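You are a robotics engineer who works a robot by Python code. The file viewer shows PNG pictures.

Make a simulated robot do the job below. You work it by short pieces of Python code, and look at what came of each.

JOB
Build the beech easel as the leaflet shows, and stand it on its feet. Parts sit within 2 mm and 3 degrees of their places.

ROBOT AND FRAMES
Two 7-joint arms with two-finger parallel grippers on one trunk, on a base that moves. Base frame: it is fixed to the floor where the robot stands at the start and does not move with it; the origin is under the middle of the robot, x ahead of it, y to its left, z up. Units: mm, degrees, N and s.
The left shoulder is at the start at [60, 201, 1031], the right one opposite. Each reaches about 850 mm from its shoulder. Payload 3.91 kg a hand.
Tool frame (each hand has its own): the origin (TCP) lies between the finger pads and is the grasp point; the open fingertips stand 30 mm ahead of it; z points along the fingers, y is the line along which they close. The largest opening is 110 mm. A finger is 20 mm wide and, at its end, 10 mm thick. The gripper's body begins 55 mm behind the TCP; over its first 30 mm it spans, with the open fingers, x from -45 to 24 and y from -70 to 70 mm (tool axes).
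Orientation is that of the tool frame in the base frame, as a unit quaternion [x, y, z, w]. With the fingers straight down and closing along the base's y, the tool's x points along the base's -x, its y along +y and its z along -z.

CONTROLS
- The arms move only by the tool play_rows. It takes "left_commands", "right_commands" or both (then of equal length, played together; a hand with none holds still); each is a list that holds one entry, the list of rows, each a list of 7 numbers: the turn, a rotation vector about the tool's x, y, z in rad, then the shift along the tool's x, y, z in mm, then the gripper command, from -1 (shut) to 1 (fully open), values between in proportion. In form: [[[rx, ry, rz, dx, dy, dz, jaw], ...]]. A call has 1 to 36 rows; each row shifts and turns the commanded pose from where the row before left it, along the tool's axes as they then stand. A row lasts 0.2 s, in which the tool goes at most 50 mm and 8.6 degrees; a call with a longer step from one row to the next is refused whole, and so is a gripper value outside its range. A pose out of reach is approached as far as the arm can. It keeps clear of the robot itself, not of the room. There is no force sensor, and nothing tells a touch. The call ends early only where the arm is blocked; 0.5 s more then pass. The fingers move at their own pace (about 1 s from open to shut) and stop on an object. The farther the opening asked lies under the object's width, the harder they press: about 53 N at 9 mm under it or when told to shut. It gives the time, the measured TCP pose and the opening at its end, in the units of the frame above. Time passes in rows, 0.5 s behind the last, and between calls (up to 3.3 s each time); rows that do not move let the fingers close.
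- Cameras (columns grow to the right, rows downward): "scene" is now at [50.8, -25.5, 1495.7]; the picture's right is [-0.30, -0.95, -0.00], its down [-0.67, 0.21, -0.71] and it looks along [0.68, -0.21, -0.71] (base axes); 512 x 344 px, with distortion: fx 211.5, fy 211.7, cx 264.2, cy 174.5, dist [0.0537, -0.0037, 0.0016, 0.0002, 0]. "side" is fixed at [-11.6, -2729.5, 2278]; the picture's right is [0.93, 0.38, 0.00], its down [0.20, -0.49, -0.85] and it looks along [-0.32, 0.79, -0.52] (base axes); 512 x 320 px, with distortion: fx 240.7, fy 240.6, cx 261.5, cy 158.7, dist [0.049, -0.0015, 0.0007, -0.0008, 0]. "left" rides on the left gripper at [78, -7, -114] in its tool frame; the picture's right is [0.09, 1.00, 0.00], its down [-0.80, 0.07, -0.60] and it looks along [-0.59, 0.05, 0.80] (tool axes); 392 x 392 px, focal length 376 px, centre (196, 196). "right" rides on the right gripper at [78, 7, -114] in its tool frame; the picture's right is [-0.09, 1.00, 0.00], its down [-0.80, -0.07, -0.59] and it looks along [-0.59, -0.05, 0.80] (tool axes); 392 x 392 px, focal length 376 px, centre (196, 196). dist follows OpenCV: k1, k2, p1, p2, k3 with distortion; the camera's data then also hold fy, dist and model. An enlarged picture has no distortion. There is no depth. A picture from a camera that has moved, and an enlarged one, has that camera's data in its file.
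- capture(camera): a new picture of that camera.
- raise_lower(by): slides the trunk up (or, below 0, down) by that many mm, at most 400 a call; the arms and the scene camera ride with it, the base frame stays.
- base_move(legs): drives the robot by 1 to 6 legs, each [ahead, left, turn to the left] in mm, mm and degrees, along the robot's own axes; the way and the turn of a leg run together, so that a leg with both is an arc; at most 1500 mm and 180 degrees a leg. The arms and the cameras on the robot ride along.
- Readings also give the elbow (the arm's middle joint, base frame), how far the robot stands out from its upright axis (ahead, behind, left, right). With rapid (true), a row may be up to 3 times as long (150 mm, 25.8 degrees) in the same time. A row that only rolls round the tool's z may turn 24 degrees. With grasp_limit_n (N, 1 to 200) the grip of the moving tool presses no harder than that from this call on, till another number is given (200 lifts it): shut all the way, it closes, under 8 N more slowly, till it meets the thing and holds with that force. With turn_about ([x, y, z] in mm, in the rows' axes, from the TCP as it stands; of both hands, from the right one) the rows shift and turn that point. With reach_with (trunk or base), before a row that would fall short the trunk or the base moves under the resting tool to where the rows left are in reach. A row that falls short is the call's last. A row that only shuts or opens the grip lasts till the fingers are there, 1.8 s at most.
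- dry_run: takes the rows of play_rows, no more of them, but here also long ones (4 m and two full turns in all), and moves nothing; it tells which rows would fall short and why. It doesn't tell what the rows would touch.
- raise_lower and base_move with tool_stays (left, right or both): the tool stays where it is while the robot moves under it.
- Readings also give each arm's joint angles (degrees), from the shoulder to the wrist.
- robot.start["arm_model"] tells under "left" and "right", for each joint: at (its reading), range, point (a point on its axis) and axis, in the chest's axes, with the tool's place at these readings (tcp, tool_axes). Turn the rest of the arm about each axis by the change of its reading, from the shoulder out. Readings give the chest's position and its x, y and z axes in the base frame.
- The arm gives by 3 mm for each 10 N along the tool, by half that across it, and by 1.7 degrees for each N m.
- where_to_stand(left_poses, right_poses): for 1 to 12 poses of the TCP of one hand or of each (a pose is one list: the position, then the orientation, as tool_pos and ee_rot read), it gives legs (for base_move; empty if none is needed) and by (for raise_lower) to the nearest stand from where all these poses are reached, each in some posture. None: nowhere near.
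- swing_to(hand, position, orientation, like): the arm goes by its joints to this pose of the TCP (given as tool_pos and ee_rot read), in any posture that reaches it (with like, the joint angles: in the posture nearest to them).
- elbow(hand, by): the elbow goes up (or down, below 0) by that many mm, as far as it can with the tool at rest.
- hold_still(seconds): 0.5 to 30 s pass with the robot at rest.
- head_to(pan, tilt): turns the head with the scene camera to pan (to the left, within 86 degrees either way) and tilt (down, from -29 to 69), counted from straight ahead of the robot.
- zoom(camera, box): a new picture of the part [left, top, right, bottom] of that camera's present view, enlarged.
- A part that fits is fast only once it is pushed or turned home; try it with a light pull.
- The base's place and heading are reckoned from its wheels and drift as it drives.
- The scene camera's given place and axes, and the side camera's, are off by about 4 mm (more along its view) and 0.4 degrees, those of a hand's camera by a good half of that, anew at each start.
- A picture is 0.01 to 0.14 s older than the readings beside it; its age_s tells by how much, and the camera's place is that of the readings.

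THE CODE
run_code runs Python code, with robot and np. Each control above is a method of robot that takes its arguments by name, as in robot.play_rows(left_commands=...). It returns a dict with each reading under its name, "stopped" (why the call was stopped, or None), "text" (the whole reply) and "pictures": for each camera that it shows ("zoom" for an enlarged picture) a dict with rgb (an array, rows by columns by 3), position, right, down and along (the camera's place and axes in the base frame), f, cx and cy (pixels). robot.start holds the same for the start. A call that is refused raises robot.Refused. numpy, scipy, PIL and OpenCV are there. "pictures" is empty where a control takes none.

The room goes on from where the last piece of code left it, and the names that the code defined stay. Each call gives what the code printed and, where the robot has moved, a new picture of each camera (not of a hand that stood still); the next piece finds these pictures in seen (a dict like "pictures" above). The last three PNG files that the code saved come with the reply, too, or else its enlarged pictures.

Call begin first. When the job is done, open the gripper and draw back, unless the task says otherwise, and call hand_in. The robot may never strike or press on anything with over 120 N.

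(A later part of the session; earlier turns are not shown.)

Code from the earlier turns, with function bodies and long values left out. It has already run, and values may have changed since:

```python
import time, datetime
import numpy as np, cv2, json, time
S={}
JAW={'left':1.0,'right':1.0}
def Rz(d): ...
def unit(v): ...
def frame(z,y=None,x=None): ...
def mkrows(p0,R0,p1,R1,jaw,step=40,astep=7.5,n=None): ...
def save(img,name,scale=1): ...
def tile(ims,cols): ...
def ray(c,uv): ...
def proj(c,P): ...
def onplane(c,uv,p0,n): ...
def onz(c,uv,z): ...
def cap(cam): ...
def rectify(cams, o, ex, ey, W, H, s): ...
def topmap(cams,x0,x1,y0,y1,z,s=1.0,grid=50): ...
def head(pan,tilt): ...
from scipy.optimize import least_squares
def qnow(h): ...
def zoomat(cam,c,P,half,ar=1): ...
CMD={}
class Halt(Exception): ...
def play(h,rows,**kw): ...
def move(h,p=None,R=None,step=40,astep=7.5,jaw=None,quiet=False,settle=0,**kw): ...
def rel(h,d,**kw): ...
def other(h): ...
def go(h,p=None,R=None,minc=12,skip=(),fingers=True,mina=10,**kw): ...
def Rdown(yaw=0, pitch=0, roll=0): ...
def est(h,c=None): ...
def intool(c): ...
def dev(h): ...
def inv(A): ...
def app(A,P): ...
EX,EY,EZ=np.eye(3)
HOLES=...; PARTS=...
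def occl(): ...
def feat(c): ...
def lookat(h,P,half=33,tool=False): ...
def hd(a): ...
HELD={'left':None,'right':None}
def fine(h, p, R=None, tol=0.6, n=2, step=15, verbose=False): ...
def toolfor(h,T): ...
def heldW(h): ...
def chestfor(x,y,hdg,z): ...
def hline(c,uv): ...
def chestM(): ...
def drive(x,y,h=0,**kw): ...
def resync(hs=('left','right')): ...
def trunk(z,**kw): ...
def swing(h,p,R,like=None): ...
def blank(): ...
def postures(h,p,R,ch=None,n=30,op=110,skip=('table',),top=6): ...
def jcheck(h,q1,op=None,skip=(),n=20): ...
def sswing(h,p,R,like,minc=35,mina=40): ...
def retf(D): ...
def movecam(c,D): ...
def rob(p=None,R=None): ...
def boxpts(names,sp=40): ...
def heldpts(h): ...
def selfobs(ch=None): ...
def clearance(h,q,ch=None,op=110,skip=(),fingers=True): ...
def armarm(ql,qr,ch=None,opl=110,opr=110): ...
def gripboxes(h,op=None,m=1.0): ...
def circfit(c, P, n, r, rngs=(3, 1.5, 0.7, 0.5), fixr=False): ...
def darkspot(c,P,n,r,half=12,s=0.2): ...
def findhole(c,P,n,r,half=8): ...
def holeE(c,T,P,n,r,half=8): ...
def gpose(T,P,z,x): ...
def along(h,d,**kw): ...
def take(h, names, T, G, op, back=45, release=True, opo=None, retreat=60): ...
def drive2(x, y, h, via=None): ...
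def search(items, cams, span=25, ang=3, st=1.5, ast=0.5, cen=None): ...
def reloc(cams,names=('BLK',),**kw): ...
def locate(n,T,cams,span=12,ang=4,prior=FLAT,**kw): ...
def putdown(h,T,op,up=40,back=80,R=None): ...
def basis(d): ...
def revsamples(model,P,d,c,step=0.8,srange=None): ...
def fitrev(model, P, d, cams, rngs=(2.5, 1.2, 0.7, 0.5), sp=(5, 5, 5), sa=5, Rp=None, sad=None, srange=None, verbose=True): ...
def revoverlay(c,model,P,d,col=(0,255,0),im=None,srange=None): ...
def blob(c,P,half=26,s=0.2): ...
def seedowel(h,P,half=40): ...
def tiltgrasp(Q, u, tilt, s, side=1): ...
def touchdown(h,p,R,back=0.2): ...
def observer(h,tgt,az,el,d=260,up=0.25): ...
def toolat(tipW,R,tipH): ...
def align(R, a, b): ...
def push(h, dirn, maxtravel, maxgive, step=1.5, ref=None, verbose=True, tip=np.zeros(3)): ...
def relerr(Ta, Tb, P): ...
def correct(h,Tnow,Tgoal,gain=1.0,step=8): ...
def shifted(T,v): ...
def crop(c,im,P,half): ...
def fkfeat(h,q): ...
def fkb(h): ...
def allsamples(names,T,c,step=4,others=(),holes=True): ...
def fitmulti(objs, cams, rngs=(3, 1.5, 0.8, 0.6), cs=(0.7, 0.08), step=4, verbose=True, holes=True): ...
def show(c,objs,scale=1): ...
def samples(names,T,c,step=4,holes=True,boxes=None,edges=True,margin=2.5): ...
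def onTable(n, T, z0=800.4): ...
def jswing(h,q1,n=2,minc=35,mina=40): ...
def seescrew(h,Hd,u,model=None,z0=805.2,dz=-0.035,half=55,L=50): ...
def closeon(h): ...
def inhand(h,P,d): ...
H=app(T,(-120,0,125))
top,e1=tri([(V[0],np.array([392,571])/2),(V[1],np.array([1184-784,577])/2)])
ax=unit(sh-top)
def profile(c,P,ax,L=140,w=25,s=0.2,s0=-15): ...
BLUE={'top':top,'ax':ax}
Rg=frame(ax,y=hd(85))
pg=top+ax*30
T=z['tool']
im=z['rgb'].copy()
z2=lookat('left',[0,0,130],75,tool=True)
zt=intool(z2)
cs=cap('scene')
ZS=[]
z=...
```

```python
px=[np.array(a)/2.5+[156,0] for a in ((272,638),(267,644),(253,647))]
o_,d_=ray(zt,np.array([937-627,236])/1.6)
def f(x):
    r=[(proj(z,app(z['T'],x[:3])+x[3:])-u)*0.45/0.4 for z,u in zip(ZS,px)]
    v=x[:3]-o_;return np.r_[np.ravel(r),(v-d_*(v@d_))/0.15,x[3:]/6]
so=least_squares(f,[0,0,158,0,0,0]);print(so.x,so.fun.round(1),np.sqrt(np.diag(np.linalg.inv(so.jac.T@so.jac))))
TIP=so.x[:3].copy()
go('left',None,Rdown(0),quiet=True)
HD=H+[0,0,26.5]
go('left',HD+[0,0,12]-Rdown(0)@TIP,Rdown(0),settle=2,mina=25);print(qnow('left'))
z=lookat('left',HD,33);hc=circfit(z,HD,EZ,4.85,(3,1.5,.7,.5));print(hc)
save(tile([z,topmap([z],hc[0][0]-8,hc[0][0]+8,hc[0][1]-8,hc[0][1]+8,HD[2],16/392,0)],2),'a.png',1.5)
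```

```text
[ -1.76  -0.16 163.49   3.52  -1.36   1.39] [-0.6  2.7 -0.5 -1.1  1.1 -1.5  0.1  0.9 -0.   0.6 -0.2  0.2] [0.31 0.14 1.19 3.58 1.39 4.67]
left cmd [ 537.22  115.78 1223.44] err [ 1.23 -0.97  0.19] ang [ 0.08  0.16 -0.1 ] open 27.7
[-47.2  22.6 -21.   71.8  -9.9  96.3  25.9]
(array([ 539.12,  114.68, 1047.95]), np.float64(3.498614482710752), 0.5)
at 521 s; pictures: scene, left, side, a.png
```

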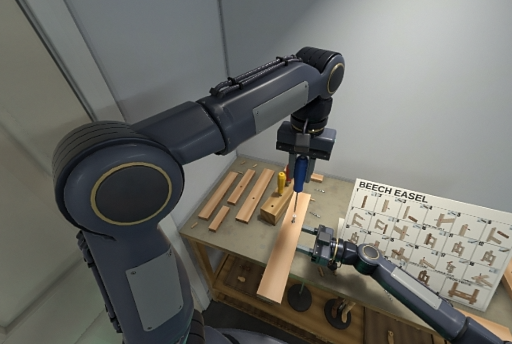

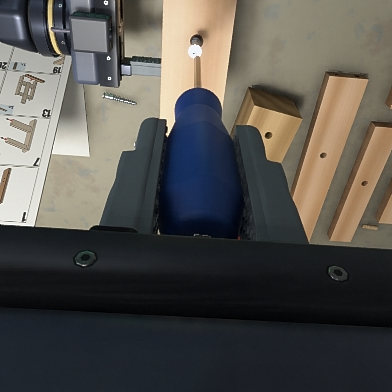

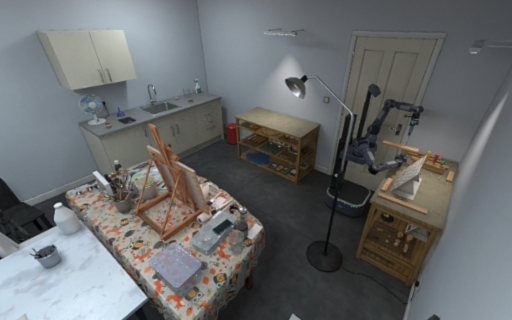

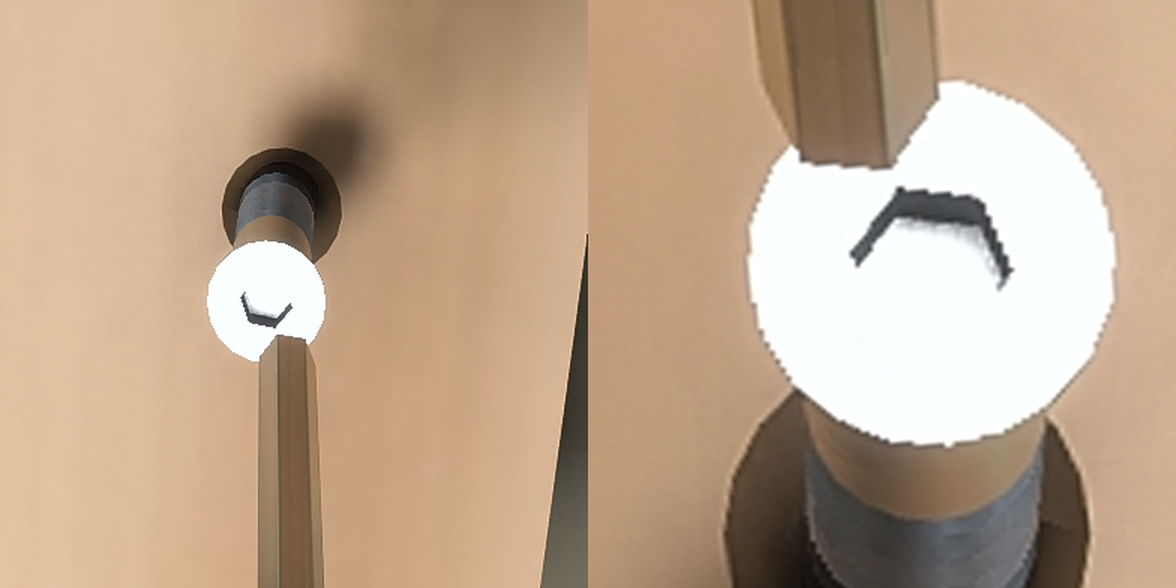

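```python
lib30=r'''
def findcirc(c,P,n,r,half=5,s=0.1):
    F=basis(n);k=int((half+r+1)/s);o=np.array(P,float)-(F[:,0]+F[:,1])*k*s
    im=rectify([c],o,F[:,0],F[:,1],2*k+1,2*k+1,s);f=np.stack([cv2.GaussianBlur(x,(0,0),1.5) for x in feat({'rgb':im})],-1)
    gx=np.gradient(f,axis=1);gy=np.gradient(f,axis=0);m=int(half/s);sc=np.zeros((2*m+1,2*m+1))
    for t in np.linspace(0,2*np.pi,60,endpoint=False):
        du,dv=int(round(r/s*np.cos(t))),int(round(r/s*np.sin(t)));sl=(slice(k+dv-m,k+dv+m+1),slice(k+du-m,k+du+m+1))
        a=np.linalg.norm(gx[sl]*np.cos(t)+gy[sl]*np.sin(t),axis=2);b=np.linalg.norm(-gx[sl]*np.sin(t)+gy[sl]*np.cos(t),axis=2)
        sc+=np.clip(a-b,0,0.04)
    v,u=np.unravel_index(sc.argmax(),sc.shape)
    return circfit(c,o+F[:,0]*(u-m+k)*s+F[:,1]*(v-m+k)*s,n,r,(0.6,0.4),fixr=True)
DRV={}
def drvR(yaw): return Rz(yaw)@align(Rdown(0),DRV['ax'],-EZ)
def tipat(h,P,yaw,**kw):
    R=drvR(yaw);return move(h,np.array(P,float)-R@DRV['tip'],R,quiet=True,**kw)
def cmdtip(h): return app(CMD[h],DRV['tip'])
def turn(h,y0,y1,dz=0,astep=8.0):
    P=cmdtip(h);n=int(np.ceil(abs(y1-y0)/astep));rows=[];p0,R0=CMD[h]
    for i in range(1,n+1):
        R=drvR(y0+(y1-y0)*i/n);p=P+[0,0,dz*i/n]-R@DRV['tip'];rows+=mkrows(p0,R0,p,R,JAW[h],n=1);p0,R0=p,R
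    play(h,rows+[[0,0,0,0,0,0,JAW[h]]])
def centre(h,HD,r,up=7,n=3,tol=0.3):
    # bring the bit over the head; returns the head and the last picture
    for i in range(n):
        z=lookat(h,HD,33);hc,rr,q=findcirc(z,HD,EZ,r);e=hc-app(z['tool'],DRV['tip']);print('  head',hc,'q %.2f'%q,'head-tip',e)
        if q<0.45: raise Halt('head not found')
        HD=hc
        if np.linalg.norm(e[:2])<tol and i>0 or np.linalg.norm(e[:2])<tol*0.7:break
        rel(h,[e[0],e[1],(e[2]+up) if i==0 else 0],quiet=True,settle=2)
    return HD,z
'''
open('/workdir/lib30.py','w').write(lib30);exec(lib30)
DRV.update(tip=TIP,ax=unit(TIP-[-0.2,0,0]))
print(findcirc(z,HD,EZ,4.95),findcirc(z,H,EZ,5.3))
tipat('left',HD+[0,0,12],0);turn('left',0,117);print(qnow('left'))
HD,z=centre('left',HD,4.95,up=9)
head(15,48);cs=cap('scene');zs=zoomat('scene',cs,HD,43,0.67)
save(tile([z,zs],2),'a.png',1.5)
```

```text
(array([ 539.99,  113.36, 1047.95]), np.float64(4.979402292406253), 0.9166666666666666) (array([ 539.19,  114.7 , 1021.45]), np.float64(5.358166160373705), 0.7916666666666666)
[-60.8  26.2 -43.7  71.8  -0.9  95.4 135.2]
  head [ 539.94  112.13 1047.95] q 1.00 head-tip [  1.88  -4.52 -11.57]
  head [ 540.22  111.93 1047.95] q 0.83 head-tip [ 0.06  0.6  -9.91]
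  head [ 540.22  111.79 1047.95] q 0.85 head-tip [ 0.11  0.51 -9.99]
at 528 s; pictures: scene, left, side, a.png
```

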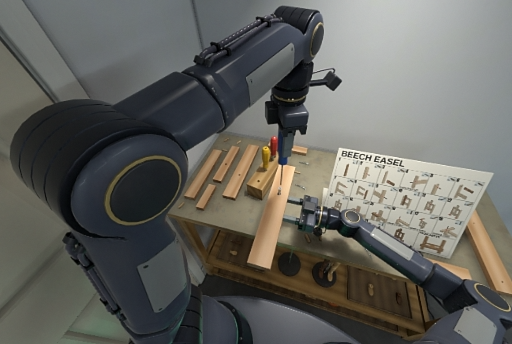

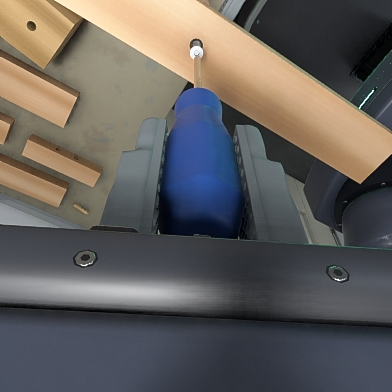

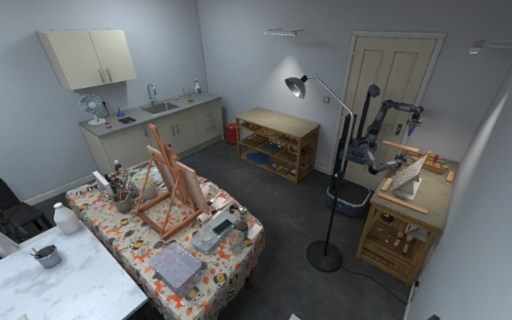

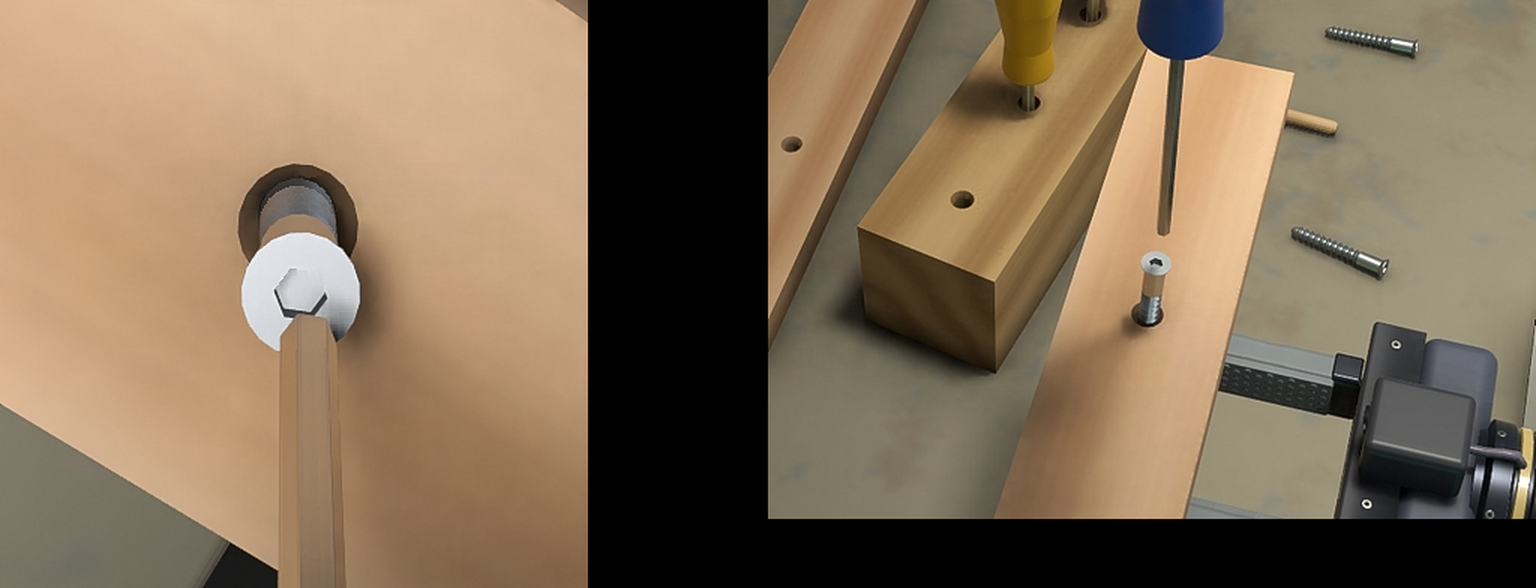

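```python
TIP=onplane(zt,np.array([937-627,236])/1.6,[0,0,158.0],EZ);print(TIP)
DRV.update(tip=TIP,ax=unit(TIP-[0,0,0]));tipat('left',cmdtip('left'),117)
HD,z=centre('left',HD,4.95,up=5)
zs=zoomat('scene',cs,HD,43,0.67)
save(tile([z['rgb'][96:296,96:296],zs['rgb'][70:270,156:356]],2),'a.png',3)
```

```text
[ -0.19  -0.47 158.  ]
  head [ 540.06  111.59 1047.95] q 0.85 head-tip [ -1.83   1.28 -15.48]
  head [ 540.22  111.87 1047.95] q 0.85 head-tip [-0.21  0.38 -3.97]
  head [ 540.2   111.73 1047.95] q 0.90 head-tip [-0.24  0.13 -4.01]
at 530 s; pictures: scene, left, side, a.png
```

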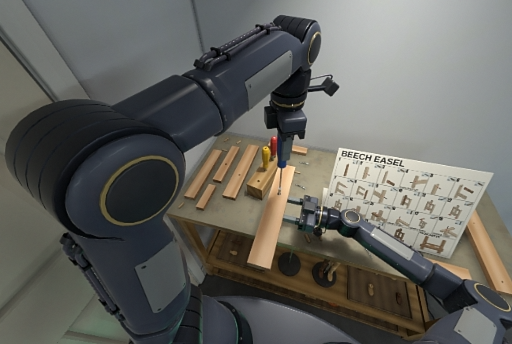

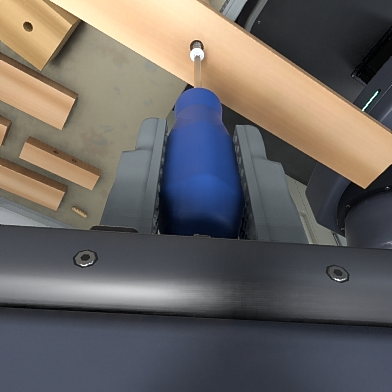

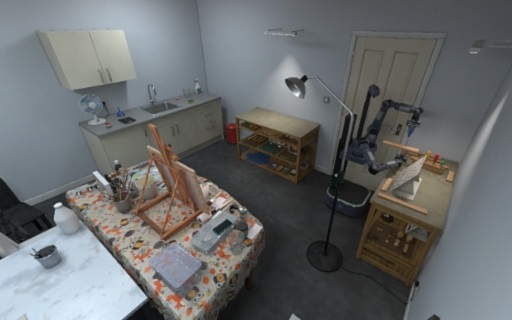

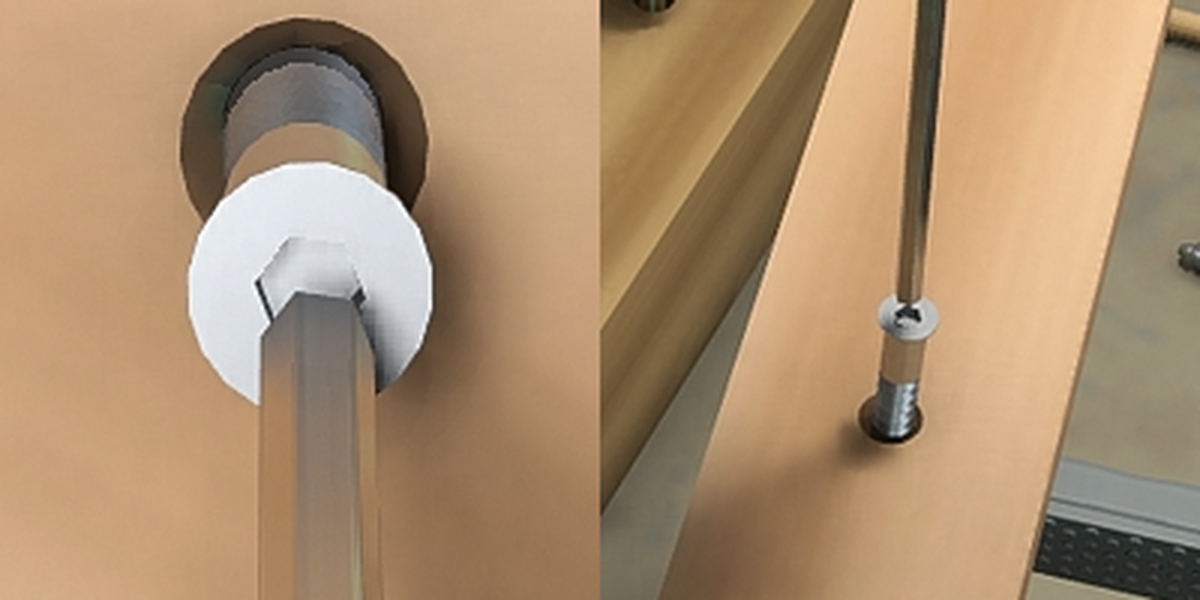

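```python
a,g=push('left',-EZ,14,2.5,step=1,tip=DRV['tip'])
print('model tip',app(est('left'),DRV['tip'])-HD)
z=lookat('left',HD,33);zs=zoomat('scene',cs,HD,43,0.67)
save(tile([z['rgb'][96:296,96:296],zs['rgb'][70:270,156:356]],2),'a.png',3)
```

```text
cmd/went/give/side/ang: 1.0 0.0 1.0 0.0 0.4 | 2.0 1.2 0.8 1.1 0.4 | 3.0 1.8 1.2 0.8 0.4 | 4.0 3.2 0.8 0.8 0.4 | 5.0 3.6 1.4 1.2 0.4 | 6.0 5.5 0.5 1.7 0.4 | 7.0 5.5 1.5 1.2 0.4 | 8.0 5.4 2.6 0.7 0.4
model tip [-0.56 -0.37 -1.19]
at 534 s; pictures: scene, left, side, a.png
```

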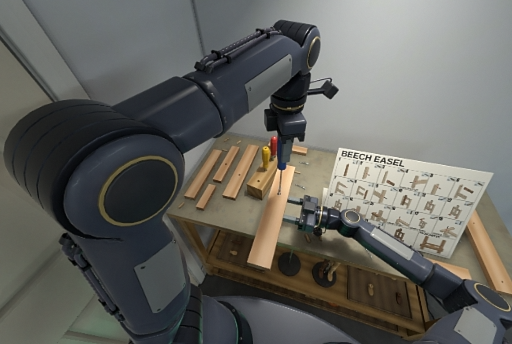

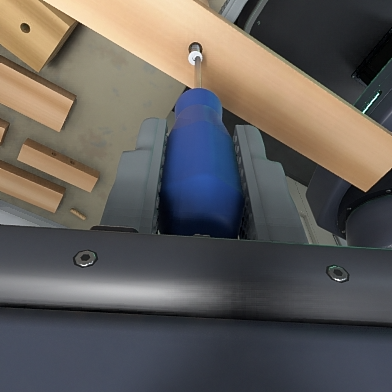

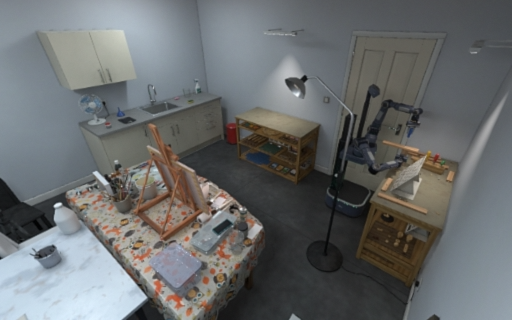

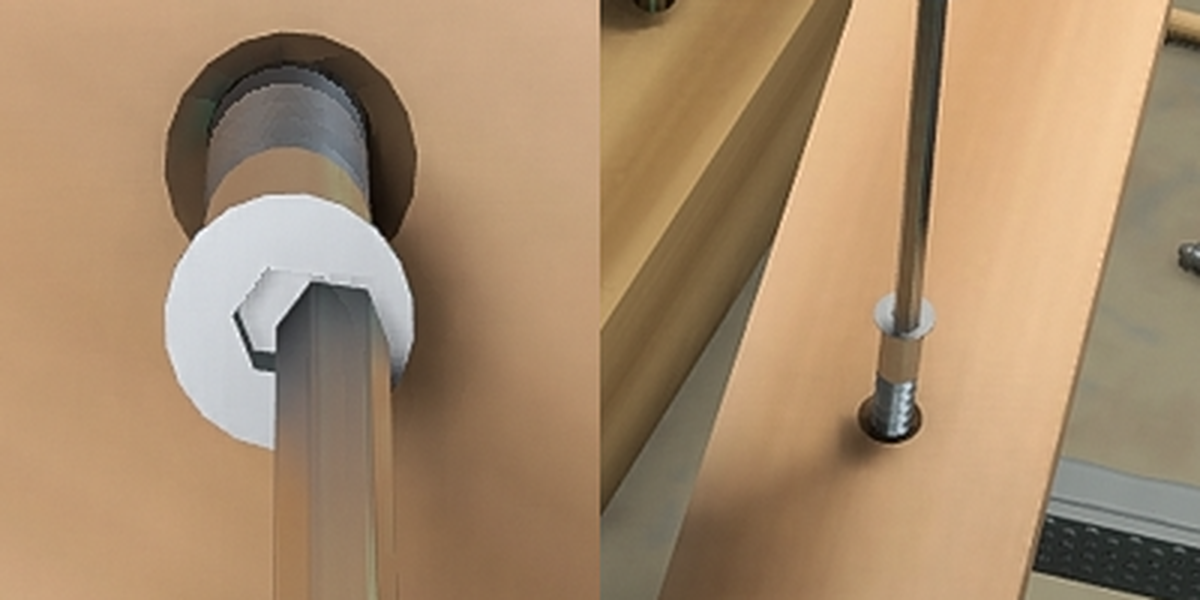

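```python
TIP=onplane(intool(z),np.array([335,329])/3+96,[0,0,156.8],EZ);print(TIP)
DRV.update(tip=TIP,ax=unit(TIP))
rel('left',[0,0,3.5],quiet=True,settle=1)
for i in range(4):
    z=lookat('left',HD,33);hc,rr,q=findcirc(z,HD,EZ,4.95);e=hc-app(z['tool'],TIP);print(hc,q,e)
    if np.linalg.norm(e[:2])<0.3:break
    rel('left',[e[0],e[1],0],quiet=True,settle=1)
z0=z
a,g=push('left',-EZ,7,2.5,step=1,tip=TIP)
z=lookat('left',HD,33);print('tip-head',app(z['tool'],TIP)-hc)
save(tile([z0['rgb'][96:296,96:296],z['rgb'][96:296,96:296]],2),'a.png',2.5)
```

```text
[ -1.28   0.36 156.8 ]
[ 540.04  112.55 1047.95] 0.9166666666666666 [ 1.7   0.38 -0.8 ]
[ 540.38  112.34 1047.95] 0.8958333333333334 [-0.38 -0.58 -1.2 ]
[ 540.11  112.21 1047.95] 0.875 [ 0.08  0.47 -1.7 ]
[ 540.31  111.97 1047.95] 0.8958333333333334 [-0.71  0.21 -0.85]
cmd/went/give/side/ang: 1.0 -0.4 1.4 0.5 0.4 | 2.0 0.5 1.5 1.1 0.4 | 3.0 2.9 0.1 1.0 0.4 | 4.0 3.5 0.5 0.5 0.4 | 5.0 3.5 1.5 0.7 0.4 | 6.0 3.5 2.5 0.8 0.4
tip-head [-0.59  1.54 -2.97]
at 540 s; pictures: scene, side, a.png
```

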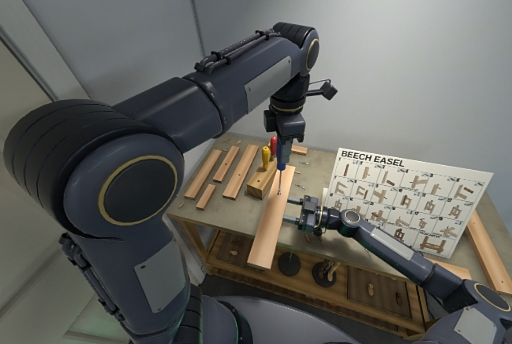

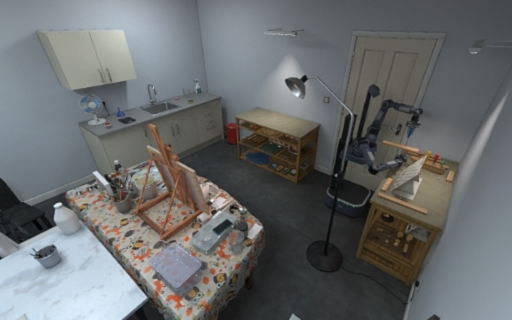

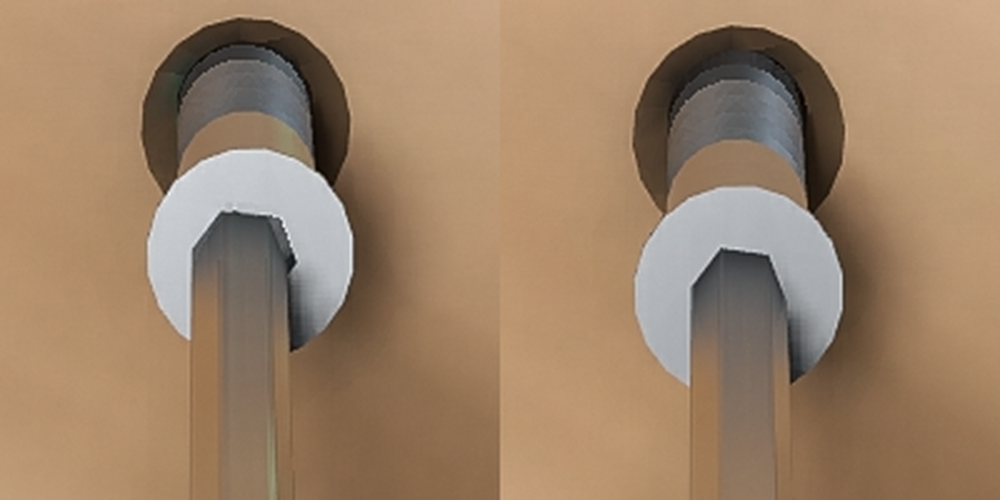

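```python
hh=findcirc(z,H,EZ,5.3);hc2=findcirc(z,HD,EZ,4.95);print(hh,hc2,cmdtip('left'),app(z['tool'],TIP))
rel('left',[0,0,-2],quiet=True)
y=117
for k in range(4):
    turn('left',y,y-73,dz=-0.6);y-=73
    print(y,qnow('left')[6],'tip',app(est('left'),TIP),'dev',dev('left'),'R',dev('right'))
z=lookat('left',HD,33);zs=zoomat('scene',cs,HD,43,0.67)
save(tile([z['rgb'][96:296,96:296],zs['rgb'][70:270,156:356]],2),'a.png',2.5)
```

```text
(array([ 535.45,  120.21, 1021.45]), np.float64(5.4486366383186615), 0.8958333333333334) (array([ 539.71,  113.69, 1047.95]), np.float64(4.951039031075748), 0.8958333333333334) [ 539.41  113.73 1043.1 ] [ 539.71  113.51 1044.98]
44 68.4 tip [ 538.42  112.96 1043.81] dev (array([-1.03, -0.76,  3.31]), array([-0.  , -0.01,  0.38])) R (array([-2.37, -2.63,  0.8 ]), array([ 0.12,  0.21, -0.25]))
-29 -0.3 tip [ 538.63  114.88 1041.92] dev (array([-0.68,  0.72,  2.01]), array([0.16, 0.04, 0.39])) R (array([-1.36, -1.63, -0.85]), array([ 0.15,  0.19, -0.38]))
-102 -70.3 tip [ 539.22  115.36 1041.1 ] dev (array([-0.15,  0.76,  1.8 ]), array([0.32, 0.02, 0.29])) R (array([-1.88, -1.4 , -0.55]), array([ 0.2 ,  0.16, -0.34]))
-175 -139.8 tip [ 539.66  115.59 1040.62] dev (array([-0.04,  0.85,  1.92]), array([ 0.37, -0.11,  0.24])) R (array([-1.69, -1.07, -0.31]), array([ 0.08,  0.18, -0.38]))
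at 550 s; pictures: scene, right, left, side, a.png
```

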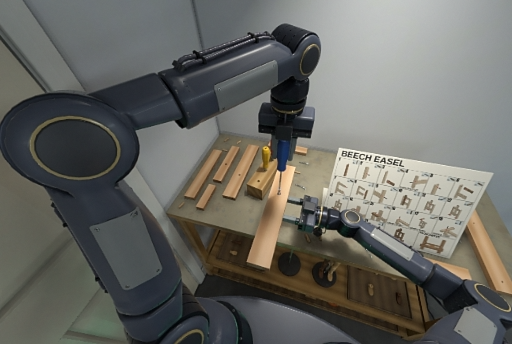

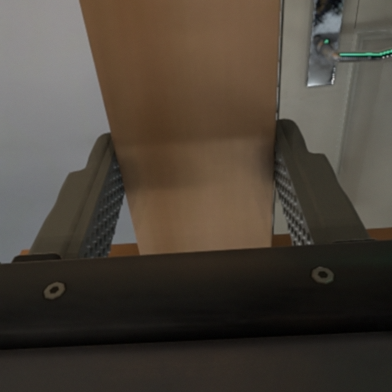

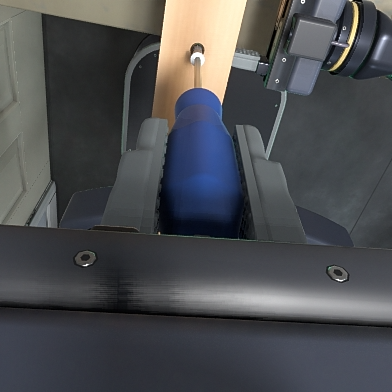

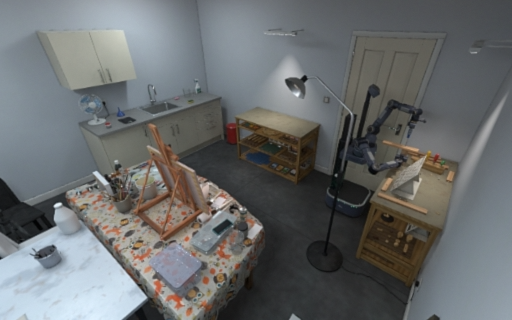

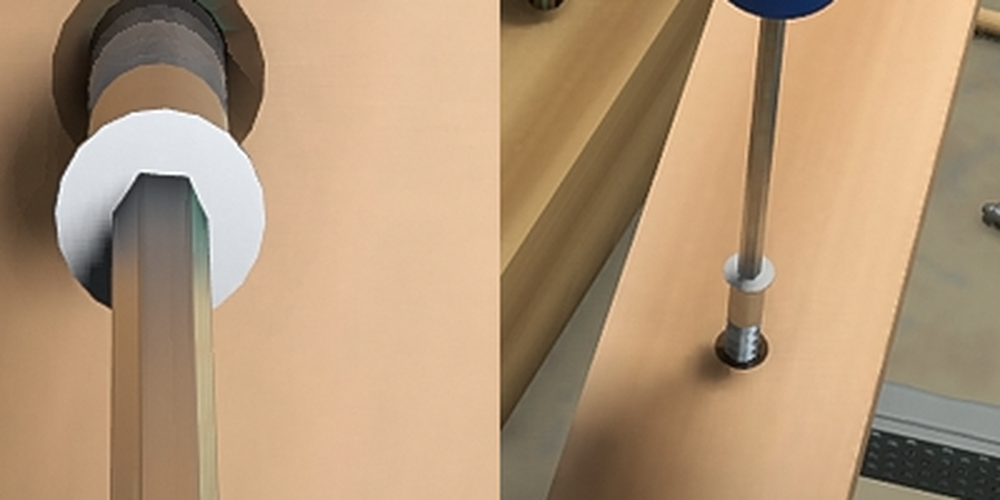

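```python
lib31=r'''
def tipnow(h): return app(est(h),DRV['tip'])
def engage(h,HD,r,depth=3.0,tries=4):
    for t in range(tries):
        P=cmdtip(h);tipat(h,[P[0],P[1],HD[2]+1.6-dev(h)[0][2]],DRV['yaw'],step=3,settle=1)
        for i in range(4):
            z=lookat(h,HD,33);hc,rr,q=findcirc(z,HD,EZ,r,half=4);e=hc-app(z['tool'],DRV['tip'])
            if q<0.4: DRV['z']=z;raise Halt('head not found')
            if np.linalg.norm(e[:2])<0.4:break
            rel(h,[e[0]*0.85,e[1]*0.85,0],quiet=True,settle=1)
        HD=hc;P=cmdtip(h);z0=dev(h)[0][2]
        move(h,CMD[h][0]+[0,0,HD[2]-depth-2.5-z0-P[2]],step=2,quiet=True,settle=2)
        d=HD[2]-tipnow(h)[2]
        if d<depth-1.3:
            turn(h,DRV['yaw'],DRV['yaw']+8,astep=4);turn(h,DRV['yaw']+8,DRV['yaw']-8,astep=4);turn(h,DRV['yaw']-8,DRV['yaw'],astep=4);d=HD[2]-tipnow(h)[2]
        print('   engage try',t,'n',i,'e',e[:2],'depth %.1f'%d)
        if d>=depth-1.3: return HD
        rel(h,[0,0,9],quiet=True)
    raise Halt('not engaged')
def drivein(h,deg,pitch,pre=3.5,seg=100,maxtq=1.0,verbose=False):
    y=DRV['yaw'];rel(h,[0,0,dev(h)[0][2]-pre],quiet=True);z0=tipnow(h)[2];done=0;a0=DRV.get('a0',0)
    while done<deg-1e-6:
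        s=min(seg,deg-done);turn(h,y,y-s,dz=-pitch*s/360+min(0,dev(h)[0][2]-pre)*0.7,astep=8 if seg>30 else 4);y-=s;done+=s;DRV['yaw']=y
        e,a=dev(h);ao=dev(other(h))[1]
        if verbose:print('    yaw',y,'tipz %.1f'%tipnow(h)[2],'give %.1f'%e[2],'twist %.2f other %.2f'%(a[2],ao[2]))
        if a[2]>maxtq*1.7:break
    print('  turned',done,'sank %.1f'%(z0-tipnow(h)[2]),'tip',tipnow(h),'give %.1f'%e[2],'twist %.2f other %.2f'%(a[2],ao[2]),'J7',qnow(h)[6])
    return done
def windback(h,deg,depth=3.0):
    HD=tipnow(h)+[0,0,depth];e,a=dev(h)
    if a[2]>0.3: turn(h,DRV['yaw'],DRV['yaw']+a[2]);DRV['yaw']+=a[2]
    rel(h,[0,0,e[2]+depth+5],step=4,quiet=True)
    turn(h,DRV['yaw'],DRV['yaw']+deg,astep=8.4);DRV['yaw']+=deg
    return HD
'''
open('/workdir/lib31.py','w').write(lib31);exec(lib31)
DRV['yaw']=-175;t0=time.time()
for k in range(3):
    HD=windback('left',300);HD=engage('left',HD,4.95);drivein('left',300,3)
print(time.time()-t0,'left to go',tipnow('left')[2]+3-H[2])
zs=zoomat('scene',cs,HD,43,0.67);save(zs['rgb'][70:270,156:356],'a.png',2.5)
```

```text
engage try 0 n 3 e [-0.06  0.46] depth 1.6
   engage try 1 n 3 e [0.13 0.24] depth 1.8
left cmd [ 538.61  113.17 1195.14] err [ 0.65 -1.09  4.52] ang [ 0.25 -0.05 -0.39] open 27.0
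  turned 300 sank 2.3 tip [ 538.84  113.42 1040.53] give 4.7 twist 0.47 other -0.54 J7 -139.3
   engage try 0 n 3 e [-0.46  0.29] depth 3.9
  turned 300 sank 1.5 tip [ 539.26  114.93 1037.29] give 4.2 twist 0.43 other -0.73 J7 -139.6
   engage try 0 n 2 e [-0.27  0.  ] depth 3.5
  turned 300 sank 2.6 tip [ 539.11  114.13 1035.08] give 4.3 twist 0.51 other -0.80 J7 -138.2
236.21126580238342 left to go 16.631936336117633
at 624 s; pictures: scene, left, side, a.png
```

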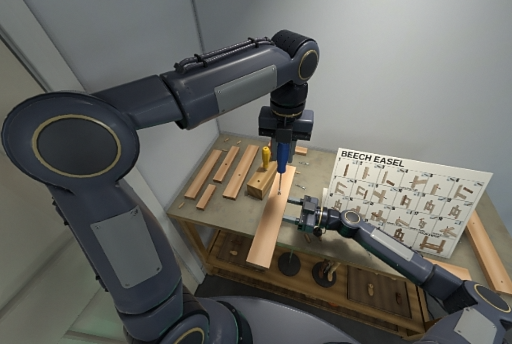

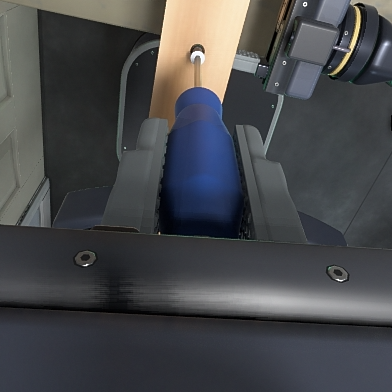

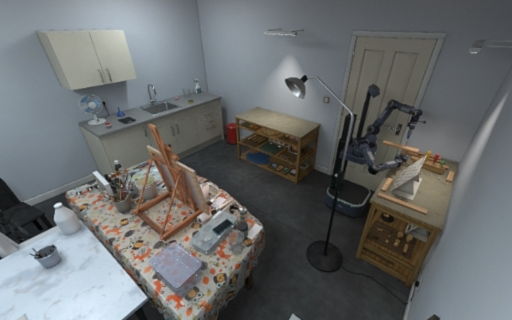

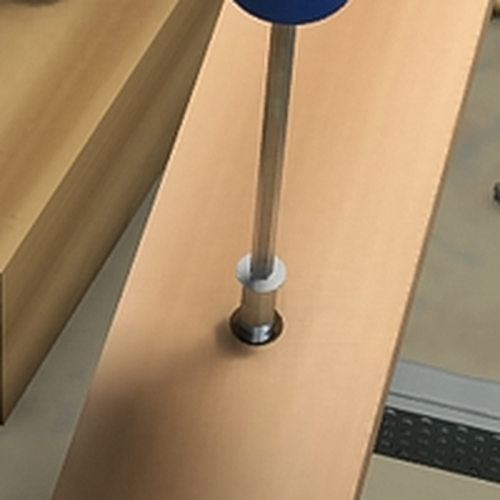

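```python
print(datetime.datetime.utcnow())
lib31=lib31.replace("play(h,rows+[[0,0,0,0,0,0,JAW[h]]])","XX")
lib31+=r'''
def turn(h,y0,y1,dz=0,astep=8.0):
    P=cmdtip(h);n=int(np.ceil(abs(y1-y0)/astep));rows=[];p0,R0=CMD[h]
    for i in range(1,n+1):
        R=drvR(y0+(y1-y0)*i/n);p=P+[0,0,dz*i/n]-R@DRV['tip'];rows+=mkrows(p0,R0,p,R,JAW[h],n=1);p0,R0=p,R
    play(h,rows,**({'rapid':True} if astep>8.5 else {}))
'''
lib31=lib31.replace("astep=8 if seg>30 else 4","astep=15 if seg>30 else 5").replace("turn(h,DRV['yaw'],DRV['yaw']+deg,astep=8.4)","turn(h,DRV['yaw'],DRV['yaw']+deg,astep=23)")
open('/workdir/lib31.py','w').write(lib31);exec(lib31)
t0=time.time();s0=S['time_s']
for k in range(4):
    HD=windback('left',300);HD=engage('left',HD,4.95);drivein('left',300,3,seg=150)
print(time.time()-t0,S['time_s']-s0,'left to go',tipnow('left')[2]+3-H[2],S['left_opening'])
zs=zoomat('scene',cs,HD,43,0.67);save(zs['rgb'][70:270,156:356],'a.png',2.5)
```

```text
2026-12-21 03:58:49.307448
left cmd [ 540.92  114.25 1199.88] err [ 0.35 -0.38 -7.27] ang [0.12 0.35 0.26] open 27.0
   engage try 0 n 3 e [-0.21 -0.12] depth -0.3
left cmd [ 541.39  113.54 1202.85] err [-0.28 -0.77 -5.2 ] ang [-0.06  0.31 -0.26] open 27.0
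left cmd [ 541.39  113.54 1201.69] err [-0.6  -0.67 -4.83] ang [-0.04  0.37 -0.2 ] open 27.0
left cmd [ 541.44  114.17 1201.69] err [ 1.08 -0.49 -5.34] ang [-0.03  0.32 -0.22] open 27.0
left cmd [ 541.09  114.15 1201.69] err [-0.74 -0.8  -4.4 ] ang [-0.07  0.33 -0.24] open 27.0
   engage try 1 n 3 e [0.41 0.29] depth 0.8
left cmd [ 541.44  114.4  1202.67] err [-0.07 -1.85 -5.98] ang [ 0.06  0.21 -0.41] open 27.0
left cmd [ 541.44  114.4  1202.46] err [ 0.2  -2.62 -5.2 ] ang [ 0.07  0.15 -0.48] open 27.0
left cmd [ 540.71  114.71 1202.46] err [ 0.92 -2.92 -5.23] ang [ 0.07  0.15 -0.48] open 27.0
left cmd [ 539.98  114.99 1202.46] err [ 0.2  -2.41 -6.06] ang [ 0.1   0.15 -0.45] open 27.0
left cmd [ 540.33  114.55 1202.46] err [-0.09 -2.06 -6.06] ang [ 0.1   0.15 -0.45] open 27.0
left cmd [ 540.67  114.1  1202.46] err [ 0.08 -1.68 -5.52] ang [ 0.08  0.17 -0.39] open 27.0
   engage try 2 n 3 e [ 0.41 -0.53] depth 0.3
left cmd [ 540.67  114.1  1203.9 ] err [-1.37  0.25 -4.89] ang [ 0.02  0.27 -0.65] open 27.0
left cmd [ 540.67  114.1  1201.38] err [-1.3  -0.69 -5.61] ang [ 0.02  0.33 -0.6 ] open 27.0
left cmd [ 541.29  114.65 1201.38] err [-0.97  0.27 -4.89] ang [-0.06  0.27 -0.6 ] open 27.0
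left cmd [ 541.23  114.08 1201.38] err [-1.07  0.12 -4.51] ang [-0.07  0.22 -0.57] open 27.0
   engage try 3 n 2 e [-0.34  0.14] depth -0.6
Traceback (most recent call last):
  File "code86", line 15, in <module>
    HD=windback('left',300);HD=engage('left',HD,4.95);drivein('left',300,3,seg=150)
                               ~~~~~~^^^^^^^^^^^^^^^^
Halt: not engaged
at 657 s; pictures: scene, right, left, side, 1123_zoom.png, 1125_zoom.png, 1127_zoom.png
```

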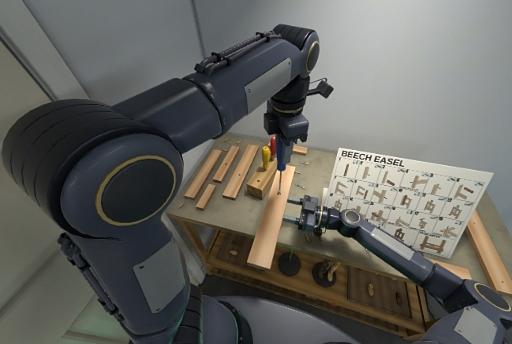

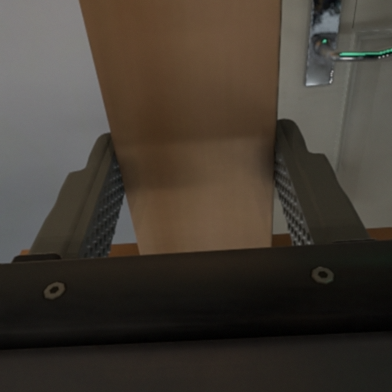

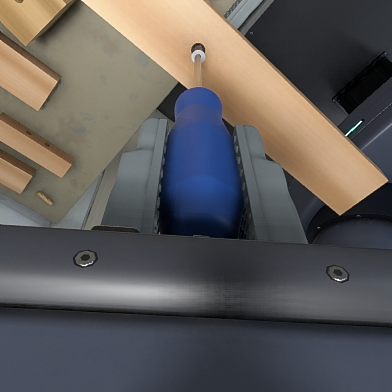

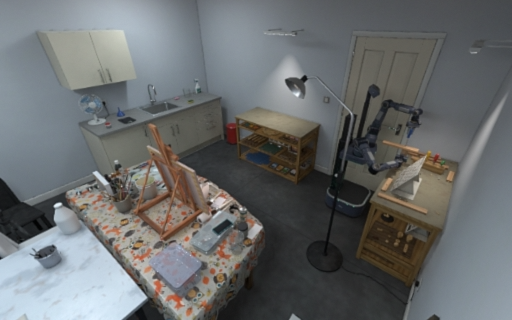

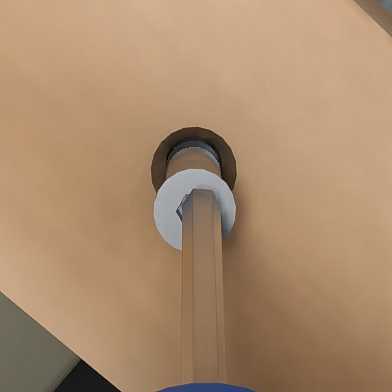

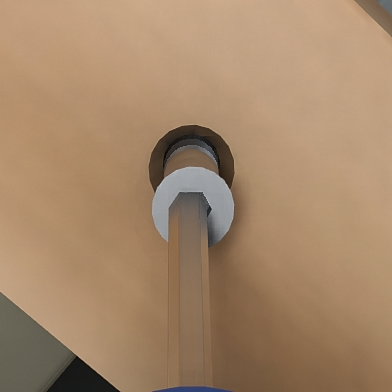

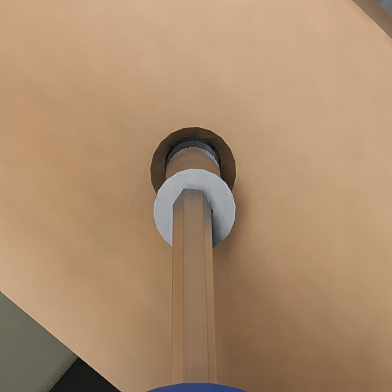

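```python
print(dev('left'),tipnow('left'),cmdtip('left'),S['chest position'],S['last'][:200])
rel('left',[0,0,10],settle=2);print(tipnow('left'),qnow('left'))
rel('left',[0,0,5],settle=2);print(tipnow('left'))
z=lookat('left',HD,33);zs=zoomat('scene',cs,HD,43,0.67)
print(findcirc(z,HD,EZ,4.95),HD,dev('right'))
save(tile([z['rgb'][96:296,96:296],zs['rgb'][70:270,156:356]],2),'a.png',2.5)
```

```text
(array([-0.79, -0.47, -3.47]), array([ 0.26,  0.17, -0.53])) [ 539.97  114.31 1042.62] [ 541.23  114.08 1046.09] [115.4, -2.2, 1070.5] time_s: 656.6
left_tool_pos: [548.2, -41.8, 1197.7]
left_ee_rot: [0.816, -0.578, 0.001, 0.0]
left_opening: 27.0
left_joint angles: [-60.6, 26.1, -43.0, 76.2, -1.4, 90.7, 144.8]
left_elbow: [295.2, 139
left cmd [ 541.23  114.08 1212.89] err [-1.36 -1.25 -3.55] ang [ 0.22  0.19 -0.65] open 27.0
[ 539.35  113.45 1052.54] [-60.6  26.2 -42.9  74.4  -1.3  92.5 144.7]
left cmd [ 541.23  114.08 1217.89] err [-1.1  -1.23 -3.59] ang [ 0.22  0.19 -0.63] open 27.0
[ 539.6   113.47 1057.5 ]
(array([ 539.4 ,  113.14, 1038.08]), np.float64(4.952849705372508), 0.875) [ 539.11  114.13 1038.08] (array([-1.8 , -2.13,  1.4 ]), array([ 0.03,  0.19, -0.  ]))
at 658 s; pictures: scene, left, side, a.png
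```

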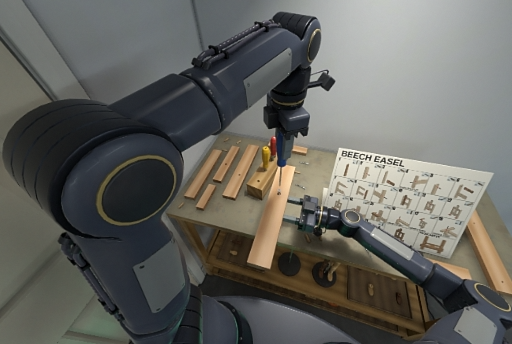

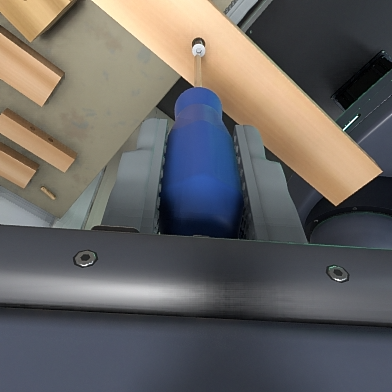

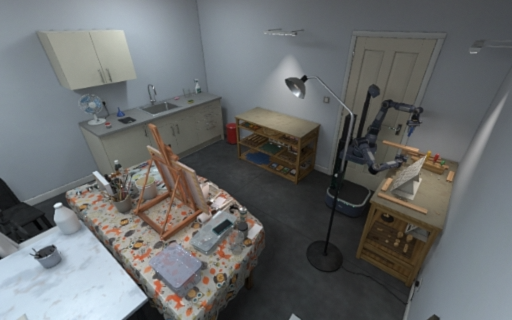

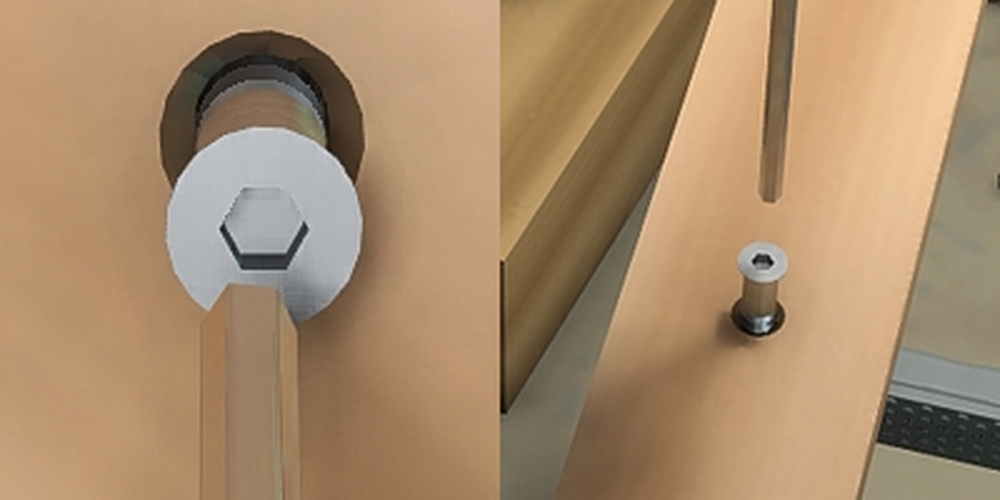

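```python
print('tip now',onplane(intool(z),np.array([251,283])/2.5+96,[0.72,0,0],EX),'before',onplane(intool(z0),np.array([242,213])/2.5+96,[0.72,0,0],EX))
def st(s): print(s,dev('left'),qnow('left')[6])
for ast in (8,23):
    turn('left',125,-175,astep=ast);st('turn %d'%ast);play('left',[[0,0,0,0,0,0,-1]]*2);st(' settled')
    turn('left',-175,125,astep=ast);st('back');play('left',[[0,0,0,0,0,0,-1]]*2);st(' settled')
rel('left',[0,0,-5],quiet=True,settle=2);st('down');rel('left',[0,0,5],quiet=True,settle=2);st('up')
```

```text
tip now [  0.72   0.13 160.16] before [  0.72   0.23 155.66]
turn 8 (array([ 0.12, -1.24, -5.61]), array([ 0.01,  0.34, -0.23])) -140.0
 settled (array([ 0.21, -1.24, -5.66]), array([ 0.04,  0.34, -0.23])) -140.0
back (array([ 0.44, -0.17, -4.81]), array([-0.11, -0.01, -0.09])) 144.0
 settled (array([ 0.34, -0.57, -4.8 ]), array([-0.13, -0.01, -0.25])) 143.9
turn 23 (array([-0.46, -0.42, -3.79]), array([-0.  ,  0.32, -0.  ])) -140.2
 settled (array([ 0.11, -1.05, -4.77]), array([ 0.14,  0.19, -0.09])) -140.2
back (array([-0.2 , -0.54, -4.08]), array([-0.27,  0.31, -0.56])) 143.3
 settled (array([ 0.07, -0.29, -3.58]), array([-0.25,  0.35, -0.56])) 143.3
down (array([-0.32, -0.82, -3.93]), array([-0.19,  0.4 , -0.64])) 143.3
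left cmd [ 541.23  114.08 1217.89] err [-0.06 -0.64 -4.93] ang [-0.19  0.4  -0.63] open 27.0
up (array([-0.06, -0.64, -4.93]), array([-0.19,  0.4 , -0.63])) 143.3
at 685 s; pictures: scene, side
```

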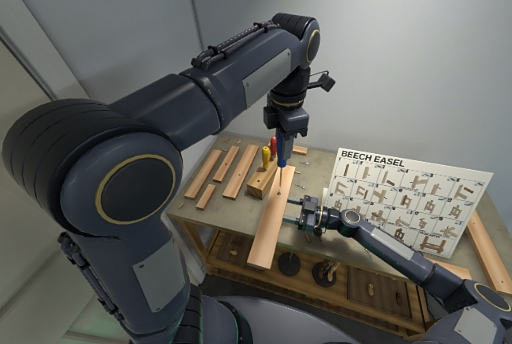

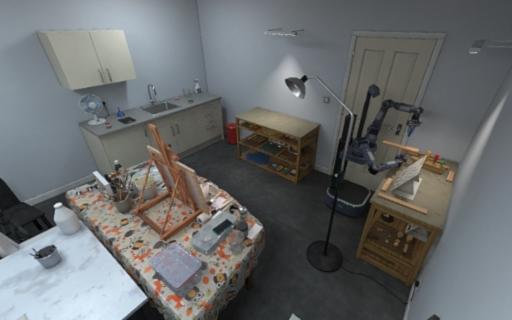

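```python
lib32=r'''
def hexoutline(c,tip,ax,af=4.0,L=14):
    F=frame(ax,x=EX);t=np.radians(30+60*np.arange(6));ring=np.c_[np.cos(t),np.sin(t),0*t]*af/np.sqrt(3)
    V=np.vstack([ring,ring+[0,0,-L]])@F.T+tip;hl=cv2.convexHull(proj(c,V).astype(np.float32),returnPoints=False).ravel();P=[];D=[];Wt=[]
    for i,j in zip(hl,np.roll(hl,-1)):
        if i>=6 and j>=6:continue
        for k in np.linspace(.15,.85,8):P.append(V[i]+(V[j]-V[i])*k);D.append(unit(V[j]-V[i]));Wt.append(1.0 if (i<6 and j<6) else 0.8)
    return np.array(P),np.array(D),np.array(Wt)
def shiftsearch(c,P,D,Wt,e1,e2,half,s=0.06):
    uv=proj(c,P);t=proj(c,P+D*.3)-uv;t/=np.linalg.norm(t,axis=1)[:,None];n=np.c_[-t[:,1],t[:,0]]
    F=np.moveaxis(feat(c),0,-1);gx=np.gradient(F,axis=1);gy=np.gradient(F,axis=0);g=np.arange(-half,half+.001,s)
    sh=np.array([a*e1+b*e2 for a in g for b in g]);U=proj(c,(P[None]+sh[:,None]).reshape(-1,3)).reshape(len(sh),-1,2).astype(int)
    u=np.clip(U[...,0],0,F.shape[1]-1);v=np.clip(U[...,1],0,F.shape[0]-1)
    a=np.linalg.norm(gx[v,u]*n[None,:,0:1]+gy[v,u]*n[None,:,1:2],axis=2);b=np.linalg.norm(gx[v,u]*t[None,:,0:1]+gy[v,u]*t[None,:,1:2],axis=2)
    sc=(np.sqrt(np.clip(a-b,0,0.15))*Wt).sum(1)/Wt.sum();i=sc.argmax();return sh[i],sc[i]
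def seetip(z):
    c=intool(z);P,D,Wt=DRV.get('outline',hexoutline)(c,DRV['tip'],DRV['ax']);sh,sc=shiftsearch(c,P,D,Wt,EX,EY,2.2)
    return DRV['tip']+sh,sc
def tipimg(z):
    c=intool(z);im=z['rgb'].copy();P,D,Wt=DRV.get('outline',hexoutline)(c,DRV['tip'],DRV['ax'])
    for u in proj(c,P)-.5: cv2.circle(im,tuple((u*16).astype(int).tolist()),10,(0,255,0),-1,cv2.LINE_AA,4)
    return im[96:296,96:296]
def rezero(h):
    p,R=est(h);e=p-CMD[h][0];CMD[h]=(CMD[h][0]+e*0.8,CMD[h][1]);return e
def engage(h,HD,r,depth=3.0,tries=4):
    for t in range(tries):
        play(h,[[0,0,0,0,0,0,JAW[h]]]*2);e0=rezero(h)
        z=lookat(h,HD,33);tp,sc=seetip(z);dt=tp-DRV['tip']
        if sc>0.17: DRV.update(tip=tp,ax=unit(tp))
        DRV['im']=tipimg(z);hc,rr,q=findcirc(z,HD,EZ,r,half=4);e=hc-app(z['tool'],DRV['tip'])
        if q<0.4: DRV['z']=z;raise Halt('head not found')
        P=cmdtip(h)+e+[0,0,2.0];tipat(h,P,DRV['yaw'],step=3,settle=1)
        for i in range(4):
            z=lookat(h,HD,33);hc,rr,q=findcirc(z,HD,EZ,r,half=4);e=hc-app(z['tool'],DRV['tip'])
            if q<0.4: DRV['z']=z;raise Halt('head not found')
            if np.linalg.norm(e[:2])<0.45:break
            rel(h,[e[0]*0.7,e[1]*0.7,0],quiet=True,settle=1)
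        HD=hc;move(h,CMD[h][0]+[0,0,e[2]-depth-2.5],step=2,quiet=True,settle=2)
        d=HD[2]-tipnow(h)[2];w=0
        if d<depth-1.0:
            w=1;y=DRV['yaw'];P=cmdtip(h)
            for k,(dx,dy,da) in enumerate([(1,0,6),(0,1,0),(-1,0,-6),(0,-1,0),(0,0,0)]):tipat(h,P+[dx*1.2,dy*1.2,0],y+da)
            play(h,[[0,0,0,0,0,0,JAW[h]]]);d=HD[2]-tipnow(h)[2]
        print('   engage try',t,'off',e0,'dtip',dt[:2],'sc %.2f'%sc,'n',i,'e',e[:2],'wiggle',w,'depth %.1f'%d)
        if d>=depth-1.2: return HD
        rel(h,[0,0,dev(h)[0][2]+d+9],quiet=True)
    raise Halt('not engaged')
def windback(h,deg,depth=3.0):
    HD=tipnow(h)+[0,0,depth];e,a=dev(h)
    if a[2]>0.3: turn(h,DRV['yaw'],DRV['yaw']+a[2]);DRV['yaw']+=a[2]
    rel(h,[0,0,e[2]+depth+9.5],step=5,quiet=True)
    turn(h,DRV['yaw'],DRV['yaw']+deg,astep=23);DRV['yaw']+=deg
    return HD
'''
open('/workdir/lib32.py','w').write(lib32);exec(lib32)
DRV['yaw']=125;rezero('left');rezero('left');HD=np.array([539.3,113.6,1038.8])
rel('left',[0,0,HD[2]+9.5-tipnow('left')[2]],quiet=True)
HD=engage('left',HD,4.95);i1=DRV['im']
z=lookat('left',HD,33)
drivein('left',300,3,seg=150)
save(tile([i1,z['rgb'][96:296,96:296]],2),'a.png',2.5)
```

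```text
engage try 0 off [-0.42  0.45  0.14] dtip [ 0.74 -0.16] sc 0.36 n 2 e [ 0.16 -0.02] wiggle 0 depth 2.9
  turned 300 sank 3.1 tip [ 539.84  114.28 1032.73] give 3.0 twist 0.95 other -0.86 J7 -138.7
at 694 s; pictures: scene, right, left, side, a.png
```

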